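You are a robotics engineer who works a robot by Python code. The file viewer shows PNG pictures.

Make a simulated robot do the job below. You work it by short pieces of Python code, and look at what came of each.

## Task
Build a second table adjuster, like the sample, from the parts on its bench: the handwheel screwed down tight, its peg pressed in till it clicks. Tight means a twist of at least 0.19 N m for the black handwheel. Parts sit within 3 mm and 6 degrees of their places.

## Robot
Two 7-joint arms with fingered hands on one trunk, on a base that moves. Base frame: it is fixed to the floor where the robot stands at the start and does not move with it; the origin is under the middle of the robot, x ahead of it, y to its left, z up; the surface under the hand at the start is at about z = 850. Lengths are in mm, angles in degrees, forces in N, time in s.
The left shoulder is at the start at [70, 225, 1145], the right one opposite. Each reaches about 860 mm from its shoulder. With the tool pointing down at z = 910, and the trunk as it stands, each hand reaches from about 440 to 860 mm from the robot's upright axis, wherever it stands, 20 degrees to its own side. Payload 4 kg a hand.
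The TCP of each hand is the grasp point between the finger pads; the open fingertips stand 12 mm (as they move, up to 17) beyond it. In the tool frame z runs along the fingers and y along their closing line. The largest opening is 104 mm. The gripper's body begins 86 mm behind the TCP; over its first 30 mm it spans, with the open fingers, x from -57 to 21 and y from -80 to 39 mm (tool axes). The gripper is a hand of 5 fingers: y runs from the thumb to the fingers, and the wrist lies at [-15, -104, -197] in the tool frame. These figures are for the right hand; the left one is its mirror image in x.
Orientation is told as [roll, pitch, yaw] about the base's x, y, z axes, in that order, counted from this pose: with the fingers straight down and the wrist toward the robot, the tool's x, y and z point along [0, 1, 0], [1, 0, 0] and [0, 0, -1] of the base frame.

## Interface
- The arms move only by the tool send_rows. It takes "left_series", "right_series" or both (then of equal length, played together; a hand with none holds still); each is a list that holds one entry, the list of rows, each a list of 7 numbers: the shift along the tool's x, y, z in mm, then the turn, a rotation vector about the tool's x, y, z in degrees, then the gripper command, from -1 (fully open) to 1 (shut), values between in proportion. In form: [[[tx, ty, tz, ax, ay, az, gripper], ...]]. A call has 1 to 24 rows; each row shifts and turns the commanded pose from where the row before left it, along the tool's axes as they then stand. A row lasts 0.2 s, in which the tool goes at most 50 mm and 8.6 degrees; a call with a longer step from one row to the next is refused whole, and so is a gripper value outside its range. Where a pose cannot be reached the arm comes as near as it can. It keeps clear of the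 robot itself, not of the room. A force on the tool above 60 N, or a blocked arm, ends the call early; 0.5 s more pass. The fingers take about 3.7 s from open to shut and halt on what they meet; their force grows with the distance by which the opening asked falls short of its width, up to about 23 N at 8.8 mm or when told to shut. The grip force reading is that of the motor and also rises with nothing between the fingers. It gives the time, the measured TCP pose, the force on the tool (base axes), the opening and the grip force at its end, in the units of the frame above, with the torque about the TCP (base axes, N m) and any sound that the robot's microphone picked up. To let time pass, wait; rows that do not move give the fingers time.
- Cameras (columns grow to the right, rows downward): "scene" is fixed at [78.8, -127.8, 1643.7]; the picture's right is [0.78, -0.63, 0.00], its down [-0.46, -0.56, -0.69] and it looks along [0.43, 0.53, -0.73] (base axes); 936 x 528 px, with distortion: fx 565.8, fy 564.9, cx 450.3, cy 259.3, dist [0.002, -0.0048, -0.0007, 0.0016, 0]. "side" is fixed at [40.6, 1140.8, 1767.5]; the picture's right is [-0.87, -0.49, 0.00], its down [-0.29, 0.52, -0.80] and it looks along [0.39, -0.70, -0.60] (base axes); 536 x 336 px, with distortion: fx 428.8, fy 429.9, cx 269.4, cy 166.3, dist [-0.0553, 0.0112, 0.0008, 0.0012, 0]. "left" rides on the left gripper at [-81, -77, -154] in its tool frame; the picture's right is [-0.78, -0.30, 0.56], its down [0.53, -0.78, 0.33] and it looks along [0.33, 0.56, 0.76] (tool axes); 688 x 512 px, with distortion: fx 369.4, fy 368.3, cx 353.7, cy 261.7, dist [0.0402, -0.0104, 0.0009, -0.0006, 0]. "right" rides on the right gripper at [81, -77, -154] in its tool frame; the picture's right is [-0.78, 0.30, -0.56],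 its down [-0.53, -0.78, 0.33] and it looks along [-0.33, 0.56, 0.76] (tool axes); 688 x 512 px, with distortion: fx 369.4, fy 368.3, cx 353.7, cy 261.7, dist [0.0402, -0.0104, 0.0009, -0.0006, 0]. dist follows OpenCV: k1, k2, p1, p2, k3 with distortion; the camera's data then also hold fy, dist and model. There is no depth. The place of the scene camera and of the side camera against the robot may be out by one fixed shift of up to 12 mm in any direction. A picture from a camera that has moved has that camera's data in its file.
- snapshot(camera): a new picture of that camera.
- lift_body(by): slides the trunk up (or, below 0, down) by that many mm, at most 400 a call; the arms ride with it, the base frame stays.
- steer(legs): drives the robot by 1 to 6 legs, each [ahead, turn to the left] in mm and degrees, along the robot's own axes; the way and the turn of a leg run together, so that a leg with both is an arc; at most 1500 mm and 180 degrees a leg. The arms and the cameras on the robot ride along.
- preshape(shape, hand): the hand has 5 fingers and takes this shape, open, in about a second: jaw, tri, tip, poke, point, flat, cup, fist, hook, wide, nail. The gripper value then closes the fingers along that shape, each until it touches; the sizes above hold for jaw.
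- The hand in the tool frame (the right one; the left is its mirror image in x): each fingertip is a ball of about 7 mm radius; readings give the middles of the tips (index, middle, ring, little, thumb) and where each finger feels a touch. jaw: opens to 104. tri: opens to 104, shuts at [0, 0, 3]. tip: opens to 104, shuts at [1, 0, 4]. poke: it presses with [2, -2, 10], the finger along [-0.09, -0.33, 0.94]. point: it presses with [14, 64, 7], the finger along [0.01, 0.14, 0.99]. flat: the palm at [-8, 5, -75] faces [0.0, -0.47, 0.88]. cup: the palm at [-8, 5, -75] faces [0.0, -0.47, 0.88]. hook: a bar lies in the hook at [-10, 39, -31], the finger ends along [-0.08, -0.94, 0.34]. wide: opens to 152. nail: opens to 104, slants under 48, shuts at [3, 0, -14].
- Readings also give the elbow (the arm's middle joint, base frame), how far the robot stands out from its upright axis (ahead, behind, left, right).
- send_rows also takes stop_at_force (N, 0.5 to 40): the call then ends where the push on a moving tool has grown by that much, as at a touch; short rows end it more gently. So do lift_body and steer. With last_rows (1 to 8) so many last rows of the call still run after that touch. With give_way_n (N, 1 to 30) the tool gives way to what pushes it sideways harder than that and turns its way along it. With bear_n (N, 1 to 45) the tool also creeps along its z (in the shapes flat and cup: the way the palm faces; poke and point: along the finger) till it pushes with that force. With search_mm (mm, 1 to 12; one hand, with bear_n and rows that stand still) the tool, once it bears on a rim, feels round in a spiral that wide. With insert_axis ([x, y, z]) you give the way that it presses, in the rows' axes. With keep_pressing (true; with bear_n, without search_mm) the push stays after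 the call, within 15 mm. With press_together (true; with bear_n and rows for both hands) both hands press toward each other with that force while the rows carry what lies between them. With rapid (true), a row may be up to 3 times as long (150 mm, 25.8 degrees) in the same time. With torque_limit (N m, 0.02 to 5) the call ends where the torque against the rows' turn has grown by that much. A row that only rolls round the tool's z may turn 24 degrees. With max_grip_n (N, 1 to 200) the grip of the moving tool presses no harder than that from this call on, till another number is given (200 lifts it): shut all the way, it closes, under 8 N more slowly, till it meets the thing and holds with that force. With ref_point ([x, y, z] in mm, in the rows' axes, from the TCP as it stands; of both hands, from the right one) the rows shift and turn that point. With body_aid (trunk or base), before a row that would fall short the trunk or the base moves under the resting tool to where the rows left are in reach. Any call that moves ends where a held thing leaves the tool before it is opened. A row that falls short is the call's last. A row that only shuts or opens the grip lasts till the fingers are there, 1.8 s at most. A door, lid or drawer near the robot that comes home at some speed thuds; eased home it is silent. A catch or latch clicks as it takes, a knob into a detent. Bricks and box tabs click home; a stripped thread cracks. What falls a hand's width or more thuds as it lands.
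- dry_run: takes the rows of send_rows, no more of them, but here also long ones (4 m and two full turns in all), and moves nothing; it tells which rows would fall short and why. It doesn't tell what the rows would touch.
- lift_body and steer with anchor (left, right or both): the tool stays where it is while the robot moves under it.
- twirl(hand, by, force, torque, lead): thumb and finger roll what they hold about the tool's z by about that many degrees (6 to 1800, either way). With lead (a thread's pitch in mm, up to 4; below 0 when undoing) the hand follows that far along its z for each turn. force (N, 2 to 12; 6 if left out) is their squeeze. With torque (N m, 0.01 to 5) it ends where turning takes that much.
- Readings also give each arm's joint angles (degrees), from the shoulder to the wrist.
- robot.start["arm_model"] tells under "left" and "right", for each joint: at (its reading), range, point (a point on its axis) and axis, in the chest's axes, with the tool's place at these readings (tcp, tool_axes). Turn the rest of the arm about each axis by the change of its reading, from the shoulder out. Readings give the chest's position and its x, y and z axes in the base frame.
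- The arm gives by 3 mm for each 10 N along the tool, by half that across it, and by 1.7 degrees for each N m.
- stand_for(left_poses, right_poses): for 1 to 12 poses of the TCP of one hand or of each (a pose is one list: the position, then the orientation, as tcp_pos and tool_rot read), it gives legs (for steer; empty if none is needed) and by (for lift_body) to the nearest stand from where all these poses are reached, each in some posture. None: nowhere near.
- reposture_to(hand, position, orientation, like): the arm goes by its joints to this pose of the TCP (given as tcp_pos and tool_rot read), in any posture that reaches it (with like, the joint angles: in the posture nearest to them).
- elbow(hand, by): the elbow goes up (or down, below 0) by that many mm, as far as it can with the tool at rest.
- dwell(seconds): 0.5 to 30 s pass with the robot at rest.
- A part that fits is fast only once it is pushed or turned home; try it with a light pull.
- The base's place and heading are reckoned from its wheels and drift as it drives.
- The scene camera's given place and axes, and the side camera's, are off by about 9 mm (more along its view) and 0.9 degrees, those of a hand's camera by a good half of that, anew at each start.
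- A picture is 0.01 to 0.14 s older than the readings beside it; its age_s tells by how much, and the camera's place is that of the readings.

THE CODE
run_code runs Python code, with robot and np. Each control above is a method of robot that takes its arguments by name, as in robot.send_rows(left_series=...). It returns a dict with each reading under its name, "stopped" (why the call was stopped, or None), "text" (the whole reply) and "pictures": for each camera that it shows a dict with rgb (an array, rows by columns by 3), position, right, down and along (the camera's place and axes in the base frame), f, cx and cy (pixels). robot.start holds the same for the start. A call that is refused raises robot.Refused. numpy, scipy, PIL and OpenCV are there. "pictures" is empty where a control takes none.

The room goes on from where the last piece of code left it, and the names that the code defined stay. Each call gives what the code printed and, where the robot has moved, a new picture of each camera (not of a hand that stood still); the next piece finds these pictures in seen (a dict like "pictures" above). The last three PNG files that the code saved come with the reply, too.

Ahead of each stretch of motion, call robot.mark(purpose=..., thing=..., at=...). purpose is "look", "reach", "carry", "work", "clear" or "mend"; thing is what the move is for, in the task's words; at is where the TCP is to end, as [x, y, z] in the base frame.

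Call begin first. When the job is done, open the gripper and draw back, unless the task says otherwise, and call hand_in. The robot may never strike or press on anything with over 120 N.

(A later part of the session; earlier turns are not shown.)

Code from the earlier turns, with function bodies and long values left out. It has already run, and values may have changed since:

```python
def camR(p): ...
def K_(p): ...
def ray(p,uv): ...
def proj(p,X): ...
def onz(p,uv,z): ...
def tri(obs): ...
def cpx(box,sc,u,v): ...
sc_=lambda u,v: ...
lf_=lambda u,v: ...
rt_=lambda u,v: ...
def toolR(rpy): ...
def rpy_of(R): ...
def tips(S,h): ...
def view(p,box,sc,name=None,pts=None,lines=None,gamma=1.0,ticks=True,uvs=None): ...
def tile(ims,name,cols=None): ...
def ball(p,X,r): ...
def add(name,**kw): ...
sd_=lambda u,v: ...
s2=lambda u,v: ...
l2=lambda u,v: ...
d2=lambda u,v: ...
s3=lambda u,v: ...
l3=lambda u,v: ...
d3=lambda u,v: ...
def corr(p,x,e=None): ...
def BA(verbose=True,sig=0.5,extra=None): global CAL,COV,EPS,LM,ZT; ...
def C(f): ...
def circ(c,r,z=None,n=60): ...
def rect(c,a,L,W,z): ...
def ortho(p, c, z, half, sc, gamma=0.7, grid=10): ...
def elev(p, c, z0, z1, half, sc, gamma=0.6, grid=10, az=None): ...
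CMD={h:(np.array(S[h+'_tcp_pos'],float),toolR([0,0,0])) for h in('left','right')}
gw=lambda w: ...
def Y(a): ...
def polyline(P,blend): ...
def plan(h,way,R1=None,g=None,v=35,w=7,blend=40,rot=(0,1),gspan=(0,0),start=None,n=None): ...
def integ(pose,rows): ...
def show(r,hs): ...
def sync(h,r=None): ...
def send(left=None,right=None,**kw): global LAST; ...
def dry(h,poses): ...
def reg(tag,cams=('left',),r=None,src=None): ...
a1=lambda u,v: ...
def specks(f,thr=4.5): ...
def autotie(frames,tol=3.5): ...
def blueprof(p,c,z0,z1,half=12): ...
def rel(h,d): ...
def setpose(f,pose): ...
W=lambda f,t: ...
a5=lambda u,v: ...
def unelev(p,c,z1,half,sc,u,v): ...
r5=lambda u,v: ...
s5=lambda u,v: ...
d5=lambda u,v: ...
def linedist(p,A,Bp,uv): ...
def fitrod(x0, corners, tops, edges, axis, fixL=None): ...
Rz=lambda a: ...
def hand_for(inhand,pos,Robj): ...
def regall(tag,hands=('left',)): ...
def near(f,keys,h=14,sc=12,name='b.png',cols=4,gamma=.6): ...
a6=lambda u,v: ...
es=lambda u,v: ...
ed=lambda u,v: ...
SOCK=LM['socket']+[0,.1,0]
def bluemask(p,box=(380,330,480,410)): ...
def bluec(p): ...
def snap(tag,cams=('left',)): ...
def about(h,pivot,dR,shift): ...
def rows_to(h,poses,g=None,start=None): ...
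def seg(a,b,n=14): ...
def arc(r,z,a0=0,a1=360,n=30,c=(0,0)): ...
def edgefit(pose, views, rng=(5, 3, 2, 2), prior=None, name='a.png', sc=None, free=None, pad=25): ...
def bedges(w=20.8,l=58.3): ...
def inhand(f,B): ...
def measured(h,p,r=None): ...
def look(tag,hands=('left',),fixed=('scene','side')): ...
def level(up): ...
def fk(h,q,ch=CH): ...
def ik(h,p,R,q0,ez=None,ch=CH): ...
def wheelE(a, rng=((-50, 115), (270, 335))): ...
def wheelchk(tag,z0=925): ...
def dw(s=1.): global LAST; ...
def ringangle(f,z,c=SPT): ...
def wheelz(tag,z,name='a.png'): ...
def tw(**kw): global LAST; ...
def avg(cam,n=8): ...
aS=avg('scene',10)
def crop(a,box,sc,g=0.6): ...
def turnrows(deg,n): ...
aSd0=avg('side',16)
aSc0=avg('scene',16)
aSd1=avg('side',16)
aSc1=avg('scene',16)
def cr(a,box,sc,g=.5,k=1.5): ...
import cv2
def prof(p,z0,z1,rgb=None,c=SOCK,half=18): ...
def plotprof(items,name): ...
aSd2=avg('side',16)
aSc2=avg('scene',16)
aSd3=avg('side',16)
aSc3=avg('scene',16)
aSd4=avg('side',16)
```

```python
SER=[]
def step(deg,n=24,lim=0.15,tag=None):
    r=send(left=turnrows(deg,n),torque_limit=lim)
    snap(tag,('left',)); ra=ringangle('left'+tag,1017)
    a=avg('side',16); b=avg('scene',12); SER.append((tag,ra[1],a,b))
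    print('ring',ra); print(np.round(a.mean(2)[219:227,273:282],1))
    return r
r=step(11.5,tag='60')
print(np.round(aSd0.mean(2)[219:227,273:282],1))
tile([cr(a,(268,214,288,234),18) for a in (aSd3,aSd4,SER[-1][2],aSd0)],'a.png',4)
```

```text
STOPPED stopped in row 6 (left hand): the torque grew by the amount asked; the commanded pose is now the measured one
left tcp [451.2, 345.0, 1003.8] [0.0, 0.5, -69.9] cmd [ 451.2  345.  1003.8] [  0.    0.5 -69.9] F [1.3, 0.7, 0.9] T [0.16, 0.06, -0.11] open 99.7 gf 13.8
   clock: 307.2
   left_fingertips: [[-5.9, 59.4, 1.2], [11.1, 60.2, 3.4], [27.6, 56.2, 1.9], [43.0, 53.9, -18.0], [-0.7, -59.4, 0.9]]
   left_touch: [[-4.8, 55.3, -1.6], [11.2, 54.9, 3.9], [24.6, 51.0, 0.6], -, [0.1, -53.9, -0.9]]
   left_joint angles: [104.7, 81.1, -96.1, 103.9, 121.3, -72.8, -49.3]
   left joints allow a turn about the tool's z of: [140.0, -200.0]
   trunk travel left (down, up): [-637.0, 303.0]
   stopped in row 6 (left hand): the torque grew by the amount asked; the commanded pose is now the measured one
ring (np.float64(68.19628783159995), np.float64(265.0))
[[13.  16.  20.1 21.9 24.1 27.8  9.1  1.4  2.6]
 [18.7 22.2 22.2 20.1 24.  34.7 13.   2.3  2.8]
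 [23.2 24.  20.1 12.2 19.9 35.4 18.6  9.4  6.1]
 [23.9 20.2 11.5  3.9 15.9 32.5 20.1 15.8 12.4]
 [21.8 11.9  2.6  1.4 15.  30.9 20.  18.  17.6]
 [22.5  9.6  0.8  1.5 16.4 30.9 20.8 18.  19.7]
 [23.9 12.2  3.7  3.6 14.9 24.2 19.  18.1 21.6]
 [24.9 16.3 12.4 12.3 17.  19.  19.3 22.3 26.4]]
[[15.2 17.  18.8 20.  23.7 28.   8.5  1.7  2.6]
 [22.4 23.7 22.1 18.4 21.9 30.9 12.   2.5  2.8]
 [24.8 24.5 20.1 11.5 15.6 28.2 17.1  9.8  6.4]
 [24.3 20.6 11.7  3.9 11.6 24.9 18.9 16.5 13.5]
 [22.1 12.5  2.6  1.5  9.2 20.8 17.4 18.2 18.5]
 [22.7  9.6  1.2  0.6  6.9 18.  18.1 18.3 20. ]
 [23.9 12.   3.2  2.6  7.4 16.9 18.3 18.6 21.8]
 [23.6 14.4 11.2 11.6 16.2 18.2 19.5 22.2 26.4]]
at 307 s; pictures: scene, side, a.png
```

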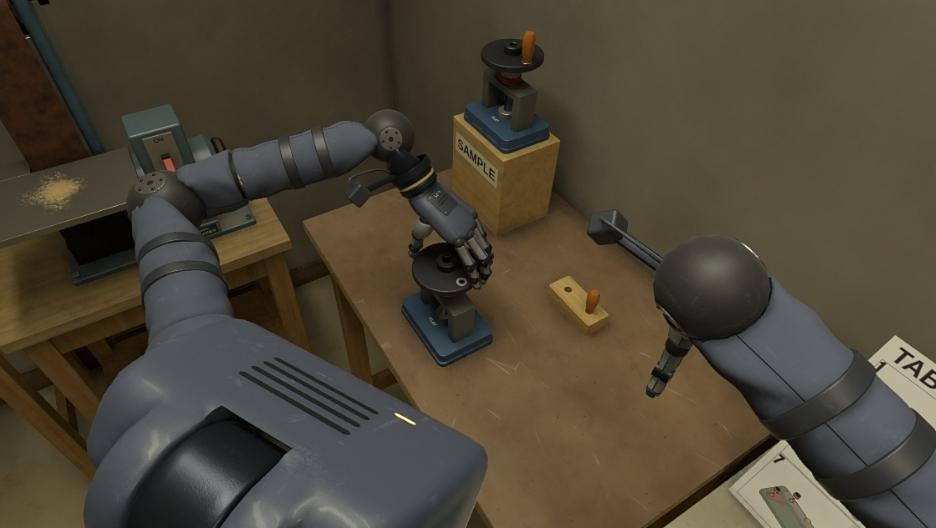

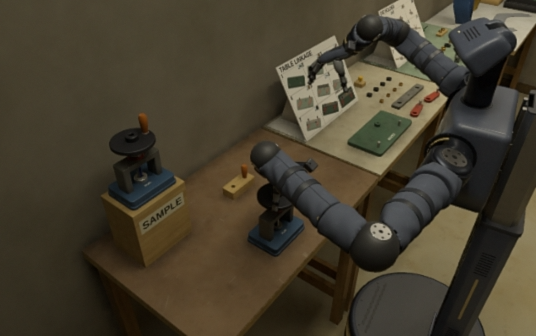

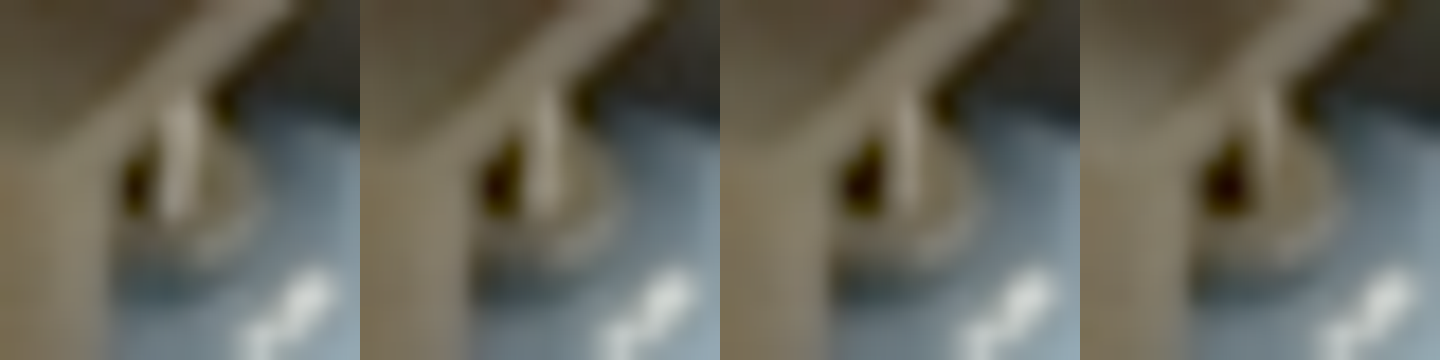

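```python
for i in range(8):
    r=robot.dwell(seconds=0.5); LAST=r
    print(r['clock'],r['left_ft_torque'],r.get('left_mean force'),r['left_tcp_pos'],r['left_tool_rot'],r['left_fingertips'][4])
a=avg('side',16); print(np.round(a.mean(2)[219:227,273:282],1))
```

```text
307.7 [0.22, 0.07, -0.08] [1.22, 0.39, 0.93] [451.3, 345.0, 1003.8] [-0.1, 0.5, -69.7] [-0.7, -59.4, 0.9]
308.2 [0.17, 0.09, -0.07] [1.29, 0.35, 1.13] [451.3, 345.1, 1003.8] [-0.1, 0.5, -69.7] [-0.7, -59.4, 0.9]
308.8 [0.14, 0.05, 0.03] [1.29, 0.13, 1.5] [451.1, 344.8, 1002.6] [-0.1, 0.5, -69.6] [-0.7, -59.4, 0.9]
309.3 [0.14, 0.1, 0.03] [2.21, -0.31, 0.97] [451.2, 344.6, 1002.7] [0.0, 0.4, -69.6] [0.2, -60.1, 1.3]
309.8 [0.16, 0.06, 0.06] [1.63, -0.42, 1.63] [451.0, 344.7, 1002.7] [0.0, 0.4, -69.6] [0.2, -60.1, 1.3]
310.3 [0.14, 0.04, 0.05] [2.17, -0.38, 1.75] [451.0, 344.7, 1002.7] [0.0, 0.4, -69.6] [0.2, -60.1, 1.3]
310.8 [0.12, 0.06, 0.05] [1.81, -0.62, 1.8] [451.0, 344.7, 1002.7] [0.0, 0.4, -69.6] [0.2, -60.1, 1.3]
311.3 [0.14, 0.06, 0.06] [1.65, -0.43, 1.66] [451.0, 344.6, 1002.7] [0.0, 0.4, -69.6] [0.2, -60.1, 1.3]
[[12.3 15.8 19.8 21.6 23.5 28.   9.2  1.3  2. ]
 [18.8 22.1 21.9 19.6 24.2 34.7 12.9  2.3  2.8]
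 [23.2 23.7 19.7 12.2 19.8 34.1 18.1  9.5  5.6]
 [24.3 20.5 11.6  3.9 15.2 31.2 19.6 15.8 13.1]
 [21.9 12.3  2.7  1.5 15.8 31.1 20.  17.9 18.8]
 [22.5  9.9  1.1  1.5 16.5 30.7 20.2 18.3 19.6]
 [24.1 12.4  3.4  3.6 15.2 24.4 18.7 18.4 21.8]
 [25.2 16.6 12.5 12.4 16.4 19.2 19.1 22.2 27. ]]
at 311 s; pictures: scene, side
```

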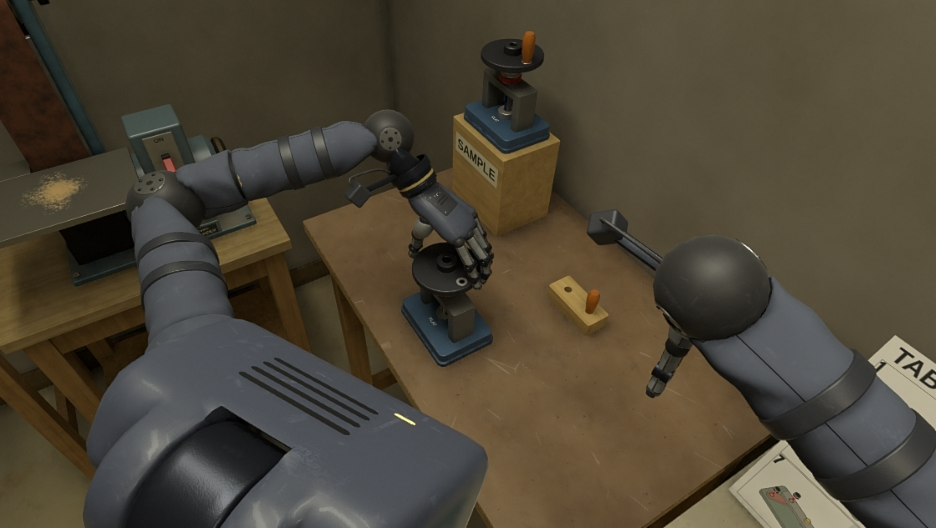

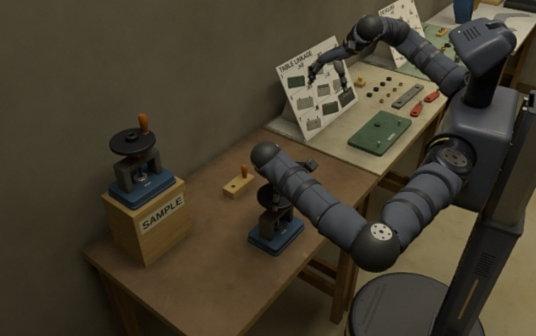

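```python
PIV=np.array([452.9,344.6,1002.0])
def turnto(yaw,n=24):
    p,R=CMD['left']; y0=rpy_of(R)[2]
    poses=[]
    e=p+R@np.array([.9,0,0])-PIV
    from scipy.spatial.transform import Rotation as Rot
    rv=Rot.from_matrix(R@Y(y0).T).as_rotvec()
    for k in range(1,n+1):
        f=max(0,1-k/8.)
        Rk=Rot.from_rotvec(rv*f).as_matrix()@Y(y0+(yaw-y0)*k/n)
        poses.append((PIV+e*f-Rk@np.array([.9,0,0]),Rk))
    return rows_to('left',poses)
def step(deg,n=24,lim=0.15,tag=None):
    y0=rpy_of(CMD['left'][1])[2]
    r=send(left=turnto(y0+deg,n),torque_limit=lim)
    snap(tag,('left',)); ra=ringangle('left'+tag,1017)
    a=avg('side',16); b=avg('scene',12); SER.append((tag,ra[1],a,b))
    print('ring',ra); print(np.round(a.mean(2)[220:226,274:281],1))
    return r
r=step(5.5,lim=0.24,tag='61')
tile([cr(a,(268,214,288,234),18) for a in (aSd4,SER[-2][2],SER[-1][2],aSd0)],'a.png',4)
```

```text
STOPPED stopped in row 18 (left hand): the torque grew by the amount asked; the commanded pose is now the measured one
left tcp [451.3, 344.5, 1002.4] [0.3, 0.7, -66.5] cmd [ 451.3  344.5 1002.4] [  0.3   0.7 -66.5] F [0.3, 0.9, 1.8] T [0.2, 0.11, -0.13] open 99.9 gf 14.5
   clock: 317.5
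   left_fingertips: [[-6.2, 58.2, 1.9], [11.1, 60.2, 3.4], [28.7, 55.9, 0.3], [43.0, 53.9, -18.0], [-1.2, -60.1, 1.1]]
   left_touch: [[-6.2, 54.9, -3.0], [10.8, 54.5, 3.4], [24.7, 50.6, 1.6], -, [0.4, -54.4, -1.1]]
   left_joint angles: [104.6, 81.9, -95.7, 105.4, 119.3, -71.0, -45.4]
   left joints allow a turn about the tool's z of: [140.0, -190.0]
   trunk travel left (down, up): [-637.0, 303.0]
   stopped in row 18 (left hand): the torque grew by the amount asked; the commanded pose is now the measured one
ring (np.float64(64.98129286468368), np.float64(266.0))
[[22.8 21.9 18.9 21.1 30.  11.3  2.7]
 [23.4 19.5 11.2 15.4 29.6 17.1  9.9]
 [20.5 11.4  3.4 11.8 25.2 19.  16.4]
 [13.8  3.8  1.3  8.9 21.2 18.1 18.1]
 [11.4  2.6  1.4  7.2 19.  17.6 18.5]
 [12.9  4.4  2.7  7.4 17.1 17.8 18.4]]
at 318 s; pictures: scene, left, side, a.png
```

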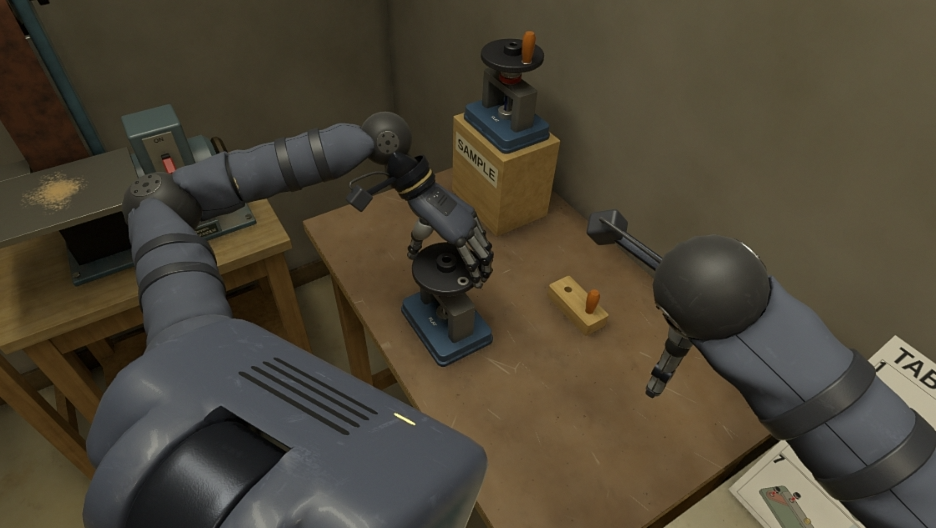

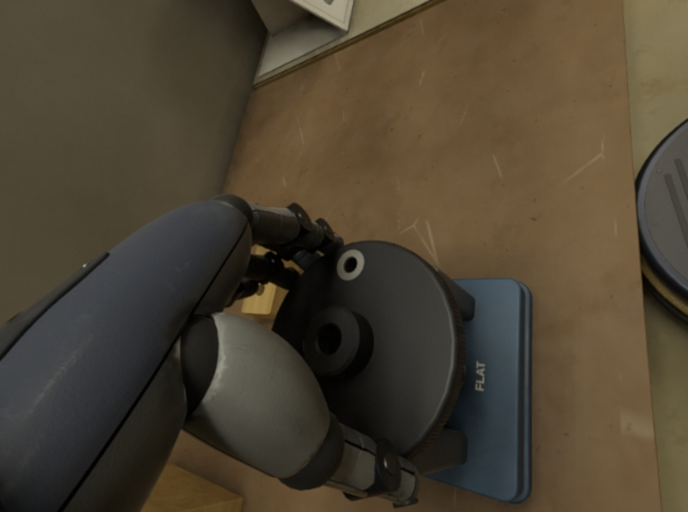

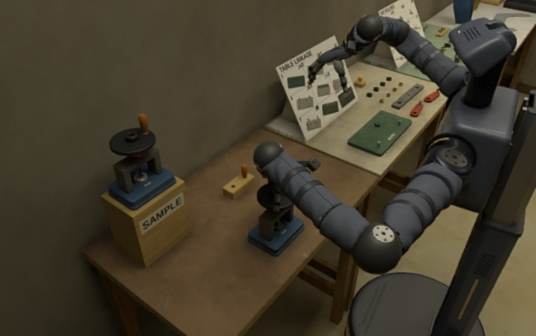

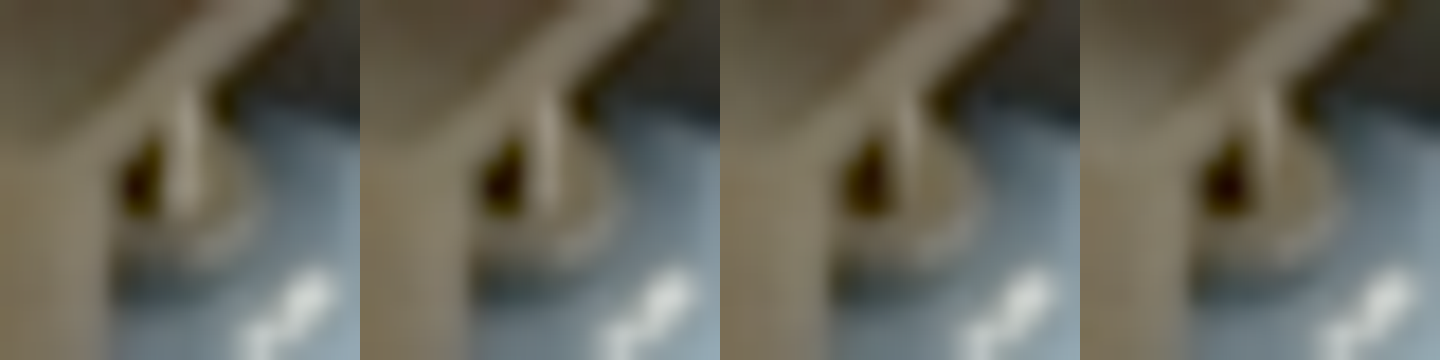

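```python
L=[]
for k in ('38','39','40','41','42','43','44','45','48','50','51','52'):
    try: L.append((k,C('scene'+k)['rgb'].astype(float)))
    except Exception: pass
L+=[('53av',aS),('55av',aSc0),('56av',aSc1),('57av',aSc2),('58av',aSc3),('60av',SER[0][3]),('61av',SER[1][3])]
ims=[]
for k,a in L:
    m=a[310:316,437:440].mean()
    im=cr(a/m*45,(434,303,452,321),14,.7,2.0).copy(); cv2.putText(im,k,(5,20),0,.6,(255,255,0),1); ims.append(im)
tile(ims,'a.png',6)
L=[]
for k in ('38','39','40','41','42','43','44','45','48','50','51','52'):
    L.append((k,C('side'+k)['rgb'].astype(float)))
L+=[('55av',aSd0),('56av',aSd1),('57av',aSd2),('58av',aSd3),('59av',aSd4),('60av',SER[0][2]),('61av',SER[1][2])]
ims=[]
for k,a in L:
    g=a.mean(2)[217:230,271:284]
    im=np.repeat(np.clip(cv2.resize(g,None,fx=19,fy=19,interpolation=cv2.INTER_CUBIC)*6,0,255).astype(np.uint8)[:,:,None],3,2).copy(); cv2.putText(im,k,(5,20),0,.6,(255,255,0),1)
    cv2.circle(im,(int(5.5*19),int(6.5*19)),2,(255,0,0),-1); ims.append(im)
tile(ims,'b.png',6)
```

```text
at 318 s; pictures: a.png, b.png
```

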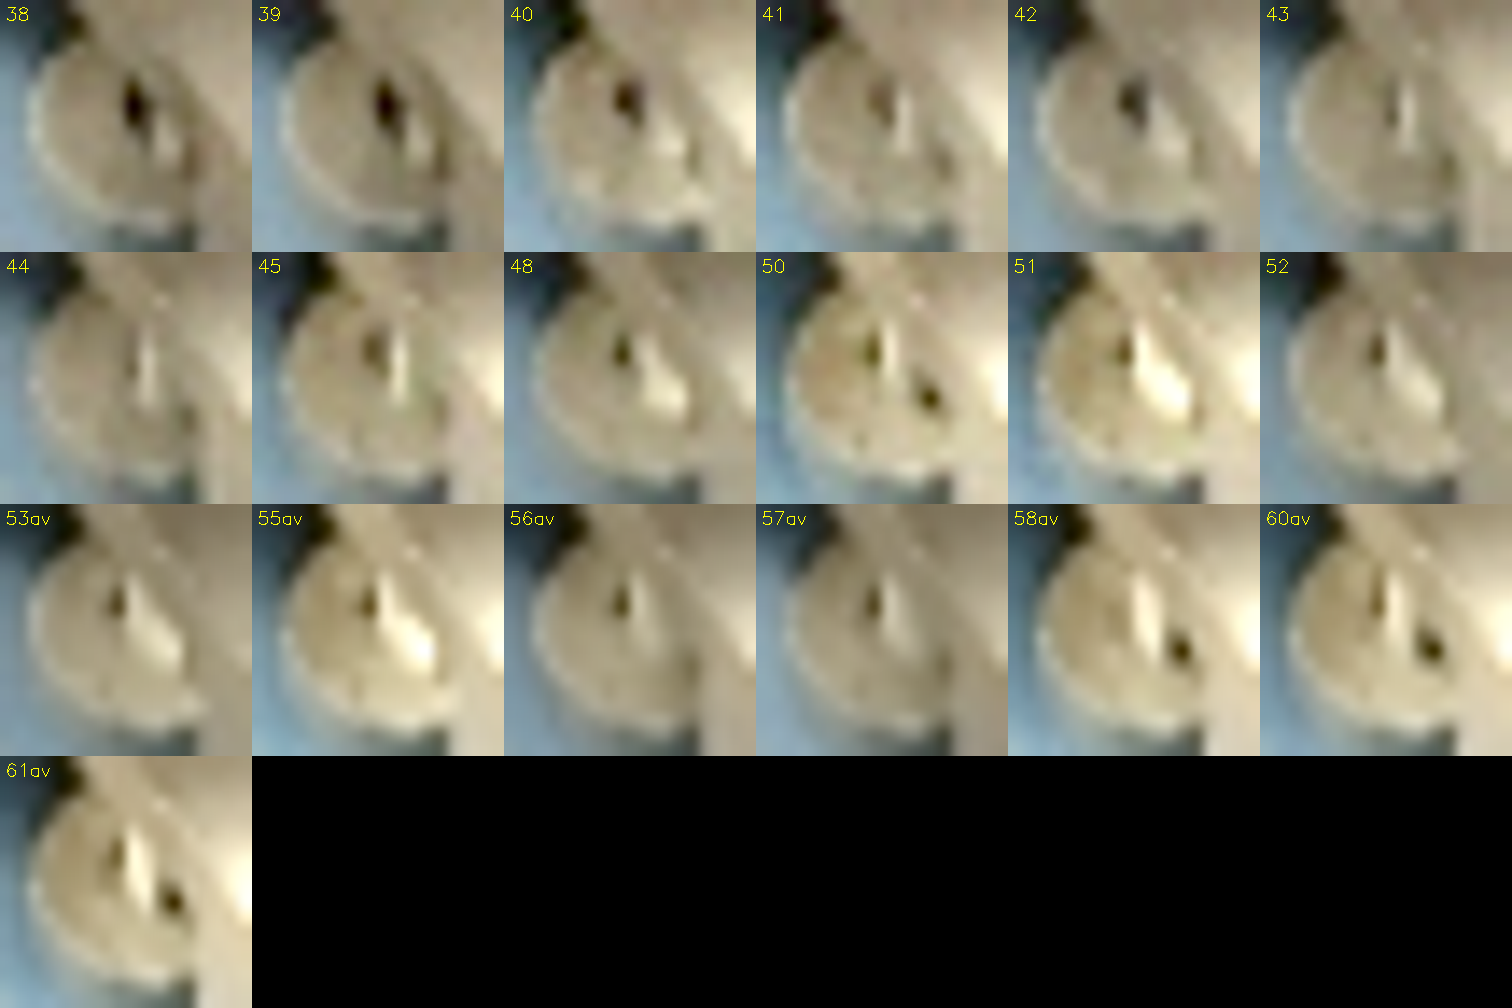

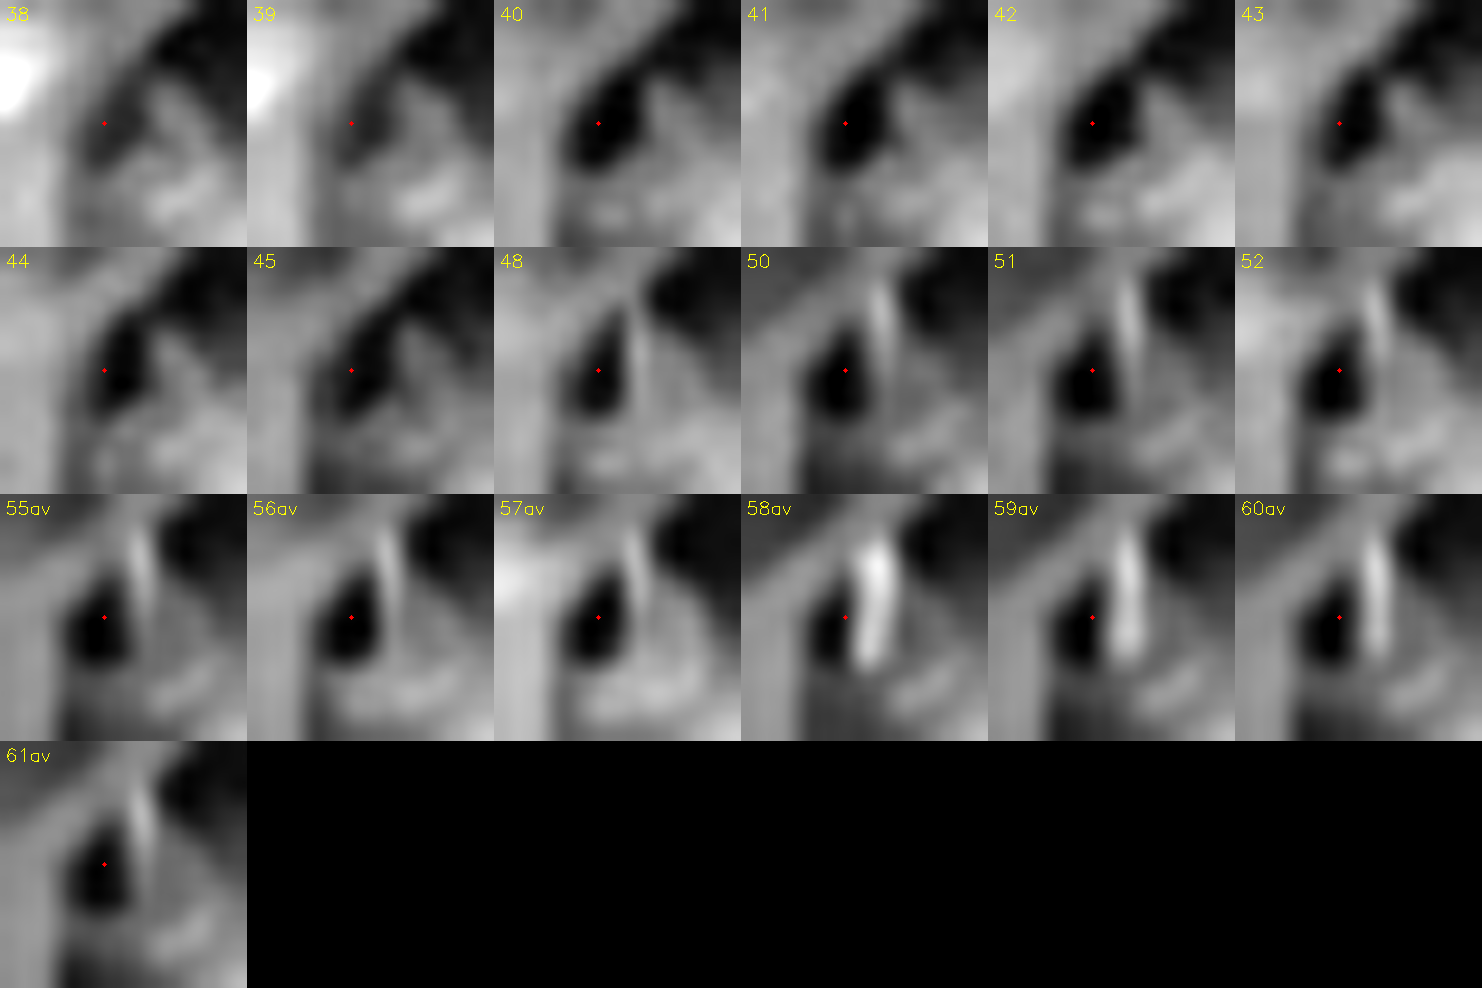

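```python
def sidetile(L,name,cols=6):
    ims=[]
    for k,a,b in L:
        g=a.mean(2)[217:230,271:284]
        im=np.repeat(np.clip(cv2.resize(g,None,fx=19,fy=19,interpolation=cv2.INTER_CUBIC)*6,0,255).astype(np.uint8)[:,:,None],3,2).copy(); cv2.putText(im,k,(5,20),0,.6,(255,255,0),1)
        cv2.circle(im,(int(5.5*19),int(6.5*19)),2,(255,0,0),-1)
        m=b[310:316,437:440].mean()
        i2=cv2.resize(cr(b/m*45,(434,303,452,321),14,.7,2.0),(247,247))
        ims.append(np.vstack([im,i2]))
    tile(ims,name,cols)
PIV=np.array([452.6,344.6,1002.0])
r=step(15,lim=0.36,tag='62')
sidetile([('55',aSd0,aSc0),('56',aSd1,aSc1),('57',aSd2,aSc2)]+[(s[0],s[2],s[3]) for s in SER[-3:]],'a.png')
```

```text
left tcp [451.2, 343.6, 1002.0] [0.0, -0.2, -51.6] cmd [ 451.9  344.  1002. ] [  0.    0.  -51.5] F [0.8, 0.7, 2.8] T [0.2, 0.17, -0.04] open 99.2 gf 14.3
   clock: 323.3
   left_fingertips: [[-6.2, 58.2, 1.9], [11.1, 59.4, 4.7], [28.7, 55.9, 0.3], [43.0, 53.9, -18.0], [0.1, -60.0, 1.1]]
   left_touch: [[-5.3, 54.9, -0.7], [11.4, 53.9, 4.5], -, -, [-0.3, -53.8, -1.7]]
   left_joint angles: [104.6, 85.4, -94.9, 111.3, 111.2, -65.1, -27.8]
   left joints allow a turn about the tool's z of: [160.0, -180.0]
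   trunk travel left (down, up): [-637.0, 303.0]
ring (np.float64(37.82223684108833), np.float64(282.0))
[[25.4 25.1 20.9 16.9 28.3 10.8  2.1]
 [25.7 22.  11.9 11.2 30.4 18.   9.7]
 [22.8 13.3  2.9  7.9 28.8 19.8 17. ]
 [15.5  5.3  0.8  6.4 25.6 19.  19.8]
 [12.6  3.2  0.6  6.3 25.3 20.3 20.9]
 [14.7  6.4  4.2 11.9 25.4 24.1 22. ]]
at 323 s; pictures: scene, left, side, a.png
```

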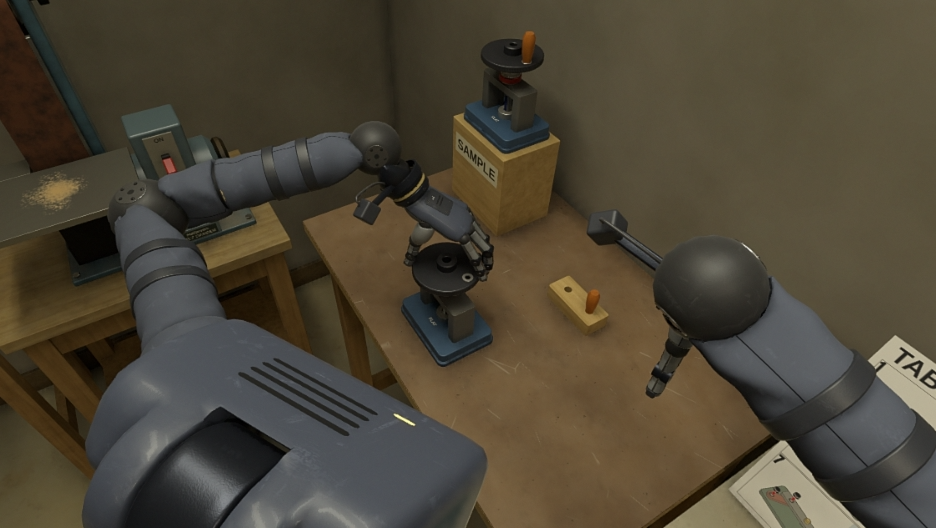

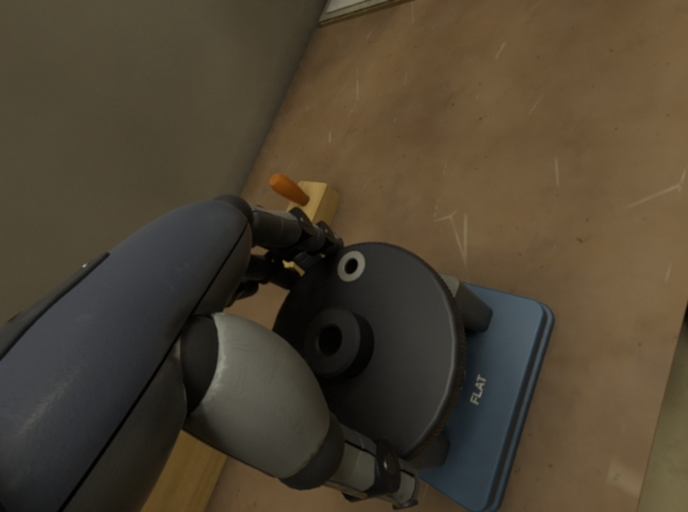

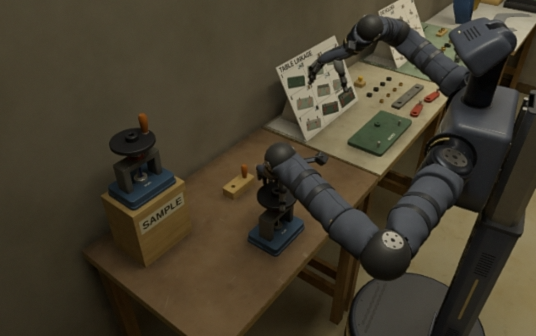

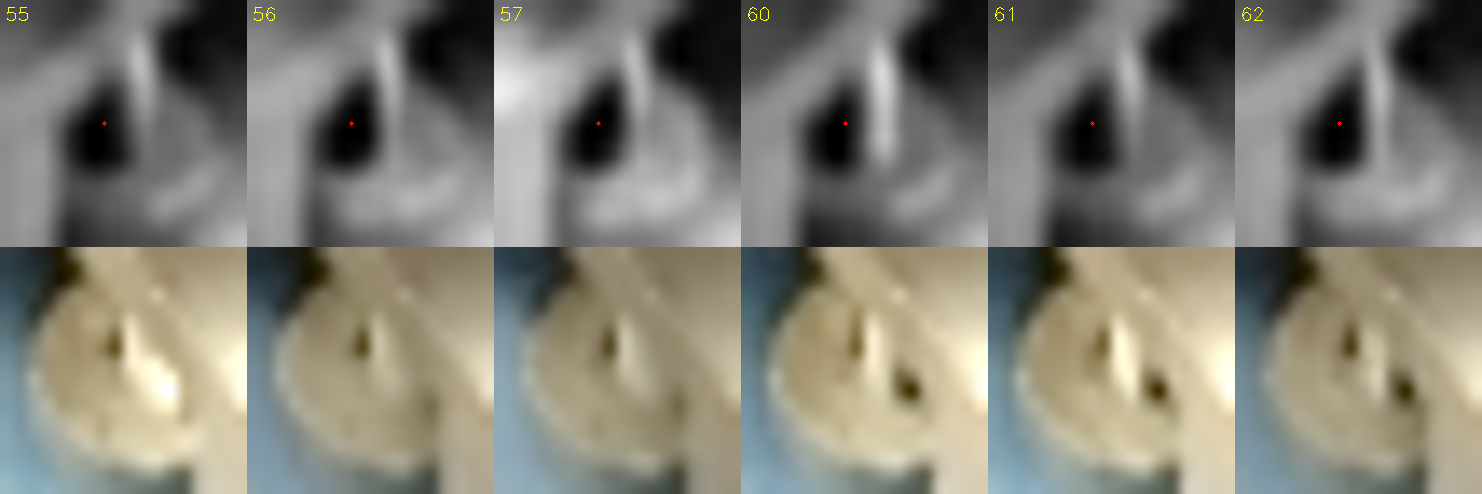

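```python
r=step(15,lim=0.26,tag='63')
sidetile([('56',aSd1,aSc1),('57',aSd2,aSc2)]+[(s[0],s[2],s[3]) for s in SER[-3:]]+[('44',C('side44')['rgb'].astype(float),C('scene44')['rgb'].astype(float))],'a.png')
```

```text
left tcp [453.3, 342.7, 1003.4] [-0.3, -0.3, -36.4] cmd [ 452.1  343.9 1002. ] [  0.    0.  -36.5] F [0.6, 1.0, 2.3] T [0.18, 0.21, 0.03] open 100.0 gf 13.9
   clock: 328.3
   left_fingertips: [[-6.2, 58.2, 1.9], [11.1, 59.4, 4.7], [27.8, 56.3, 1.0], [43.0, 53.9, -18.0], [0.1, -60.0, 1.1]]
   left_touch: [[-6.1, 53.3, -1.3], [11.4, 54.9, 3.7], -, -, [0.1, -54.6, -1.5]]
   left_joint angles: [104.2, 87.7, -93.8, 117.2, 100.0, -62.1, -7.2]
   left joints allow a turn about the tool's z of: [170.0, -160.0]
   trunk travel left (down, up): [-637.0, 303.0]
ring (np.float64(36.066724109836116), np.float64(297.0))
[[27.1 25.  21.1 13.5  5.9  3.9  2.8]
 [26.8 22.9 13.1  3.3  4.8 12.8 10. ]
 [24.7 18.1  5.9  1.6  6.2 16.1 16.8]
 [19.1 13.7  4.   1.2  5.  14.9 18.8]
 [16.3 11.1  3.5  2.   7.6 14.8 18.2]
 [16.6 11.5  5.8  8.4 16.6 19.  18.7]]
at 328 s; pictures: scene, left, side, a.png
```

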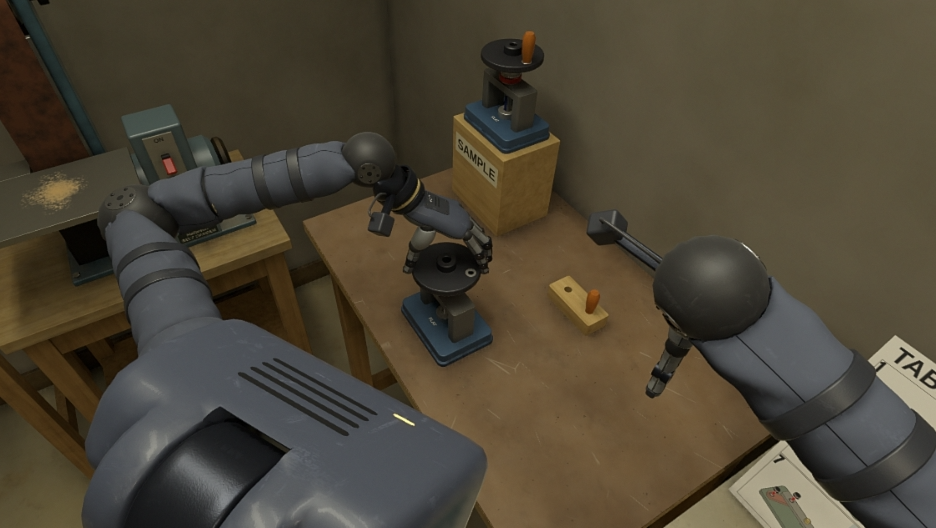

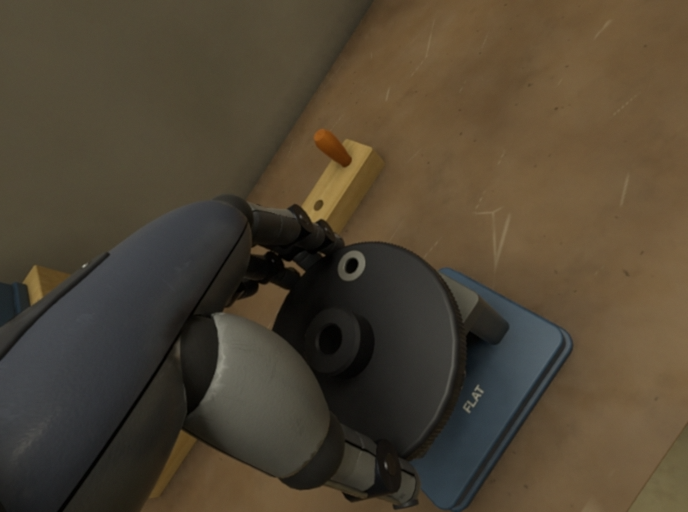

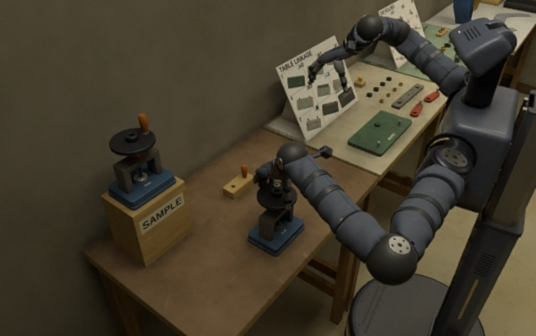

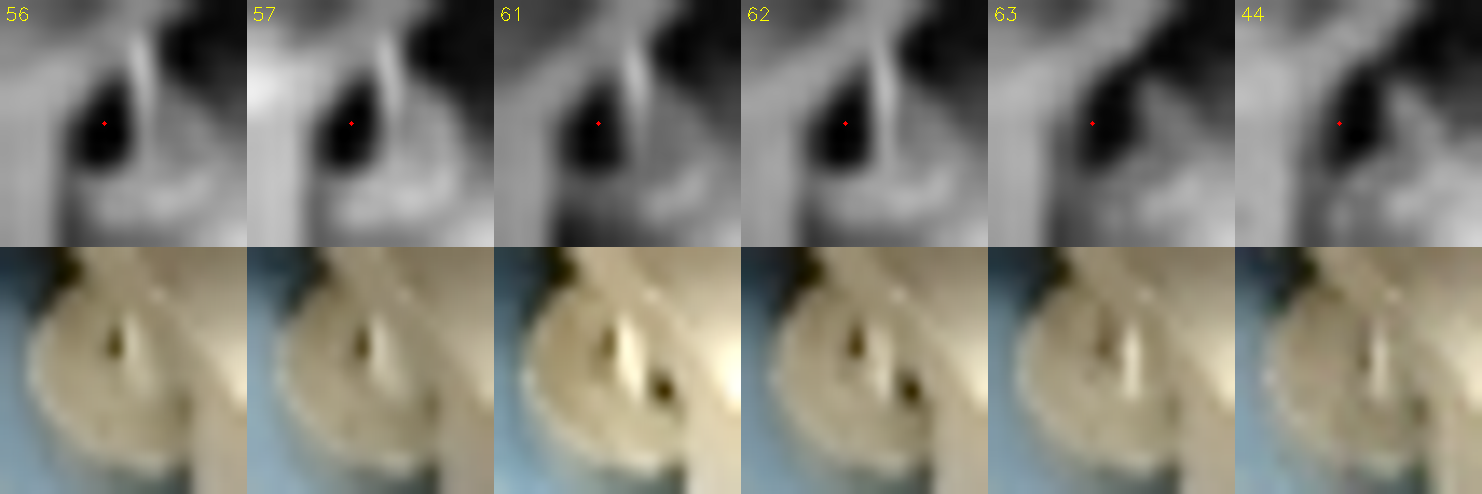

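```python
PIV=np.array([453.6,344.6,1002.0])
r=step(33,lim=0.15,tag='64')
sidetile([(s[0],s[2],s[3]) for s in SER[-3:]]+[(k,C('side'+k)['rgb'].astype(float),C('scene'+k)['rgb'].astype(float)) for k in ('44','40','39')],'a.png')
```

```text
left tcp [453.7, 343.7, 1002.8] [-0.4, 0.1, -3.4] cmd [ 453.5  343.7 1002. ] [ 0.   0.  -3.5] F [-0.2, 0.3, 2.8] T [0.01, 0.11, -0.03] open 99.9 gf 13.6
   clock: 333.4
   left_fingertips: [[-6.5, 59.1, 1.9], [10.7, 59.8, 3.1], [27.8, 56.3, 1.0], [43.0, 53.9, -18.0], [0.1, -60.0, 1.1]]
   left_touch: [[-5.9, 54.2, -1.1], [10.0, 55.2, 4.1], -, -, [-0.3, -53.9, -0.9]]
   left_joint angles: [103.0, 86.8, -91.5, 127.5, 74.8, -69.4, 40.5]
   left joints allow a turn about the tool's z of: [200.0, -130.0]
   trunk travel left (down, up): [-637.0, 303.0]
ring (np.float64(30.49130071738802), np.float64(332.0))
[[29.3 25.6 23.5 20.7 11.2  5.4  3. ]
 [28.8 24.5 18.  11.2 10.4 14.5 10.5]
 [26.6 20.5 13.3  7.9 10.6 17.3 16.9]
 [20.4 15.4 12.1  8.8  9.5 15.9 19. ]
 [16.8 13.2 11.6  8.9 11.  15.1 18.4]
 [18.1 13.7 11.2 11.8 17.4 19.  18.7]]
at 333 s; pictures: scene, left, side, a.png
```

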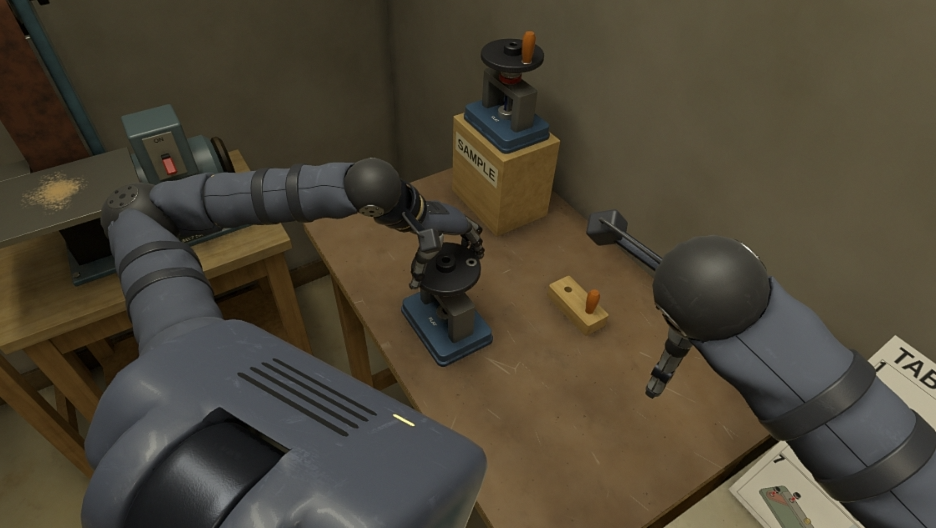

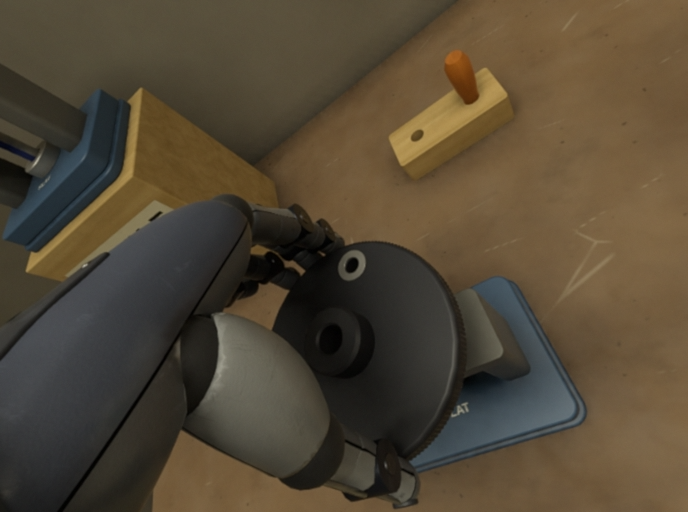

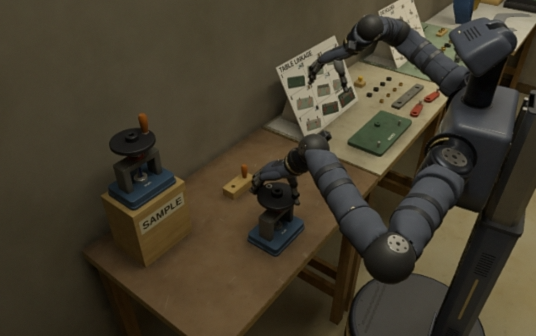

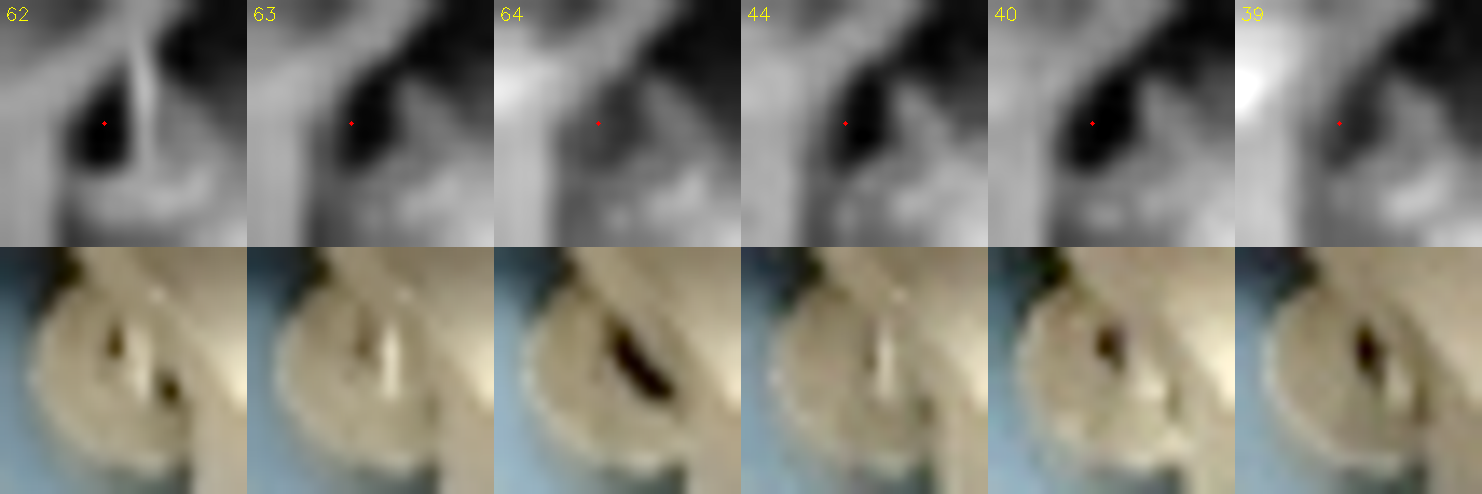

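```python
robot.mark(purpose='clear',thing='handwheel',at=[415,291,1037])
r=send(left=[[0,0,0,0,0,0,-0.66]])
p0=CMD['left'][0].copy()
rows=plan('left',[np.array([p0[0],p0[1],1037.]),np.array([415,291,1037.])],R1=Y(-15),v=16,blend=12,rot=(0.35,1))
r=send(left=rows)
snap('65',('left','scene','side')); print('ring',ringangle('left65',1017))
aL65=avg('left',12); aSc65=avg('scene',12); aSd65=avg('side',12)
p=dict(C('left65')); p['rgb']=aL65.round().astype(np.uint8)
tile([np.array(elev(p,SOCK,870,925,20,12,.5,grid=100)),np.array(elev(C('left19'),SOCK,870,925,20,12,.7,grid=100))],'a.png',2)
```

```text
left tcp [453.0, 344.2, 1002.3] [-0.4, 0.0, -3.3] cmd [ 453.5  343.7 1002. ] [ 0.   0.  -3.5] F [-0.6, 0.5, 0.1] T [0.05, -0.01, -0.04] open 126.6 gf 0.1
   clock: 334.8
   left_mean force: [0.13, -0.45, 0.95]
   left_fingertips: [[-6.3, 69.1, -3.9], [9.6, 70.2, -3.3], [27.1, 70.7, -6.0], [43.0, 68.2, -27.1], [-0.1, -70.7, -3.8]]
   left_joint angles: [103.0, 87.0, -91.5, 127.7, 74.6, -69.2, 40.5]
   left joints allow a turn about the tool's z of: [200.0, -130.0]
   trunk travel left (down, up): [-637.0, 303.0]
left tcp [415.0, 290.6, 1038.2] [-0.4, -0.2, -14.6] cmd [ 415.  291. 1037.] [  0.   0. -15.] F [-0.6, 0.7, 0.5] T [0.04, 0.0, -0.01] open 126.5 gf 0.1
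   clock: 336.9
   left_fingertips: [[-6.3, 69.1, -3.9], [9.6, 70.2, -3.3], [27.1, 70.7, -6.0], [43.0, 68.2, -27.1], [-0.1, -70.7, -3.8]]
   left_joint angles: [105.9, 85.8, -85.2, 134.4, 84.2, -73.2, 36.6]
   left joints allow a turn about the tool's z of: [210.0, -140.0]
   trunk travel left (down, up): [-637.0, 303.0]
ring (np.float64(44.70786825286745), np.float64(329.0))
at 337 s; pictures: scene, left, side, a.png
```

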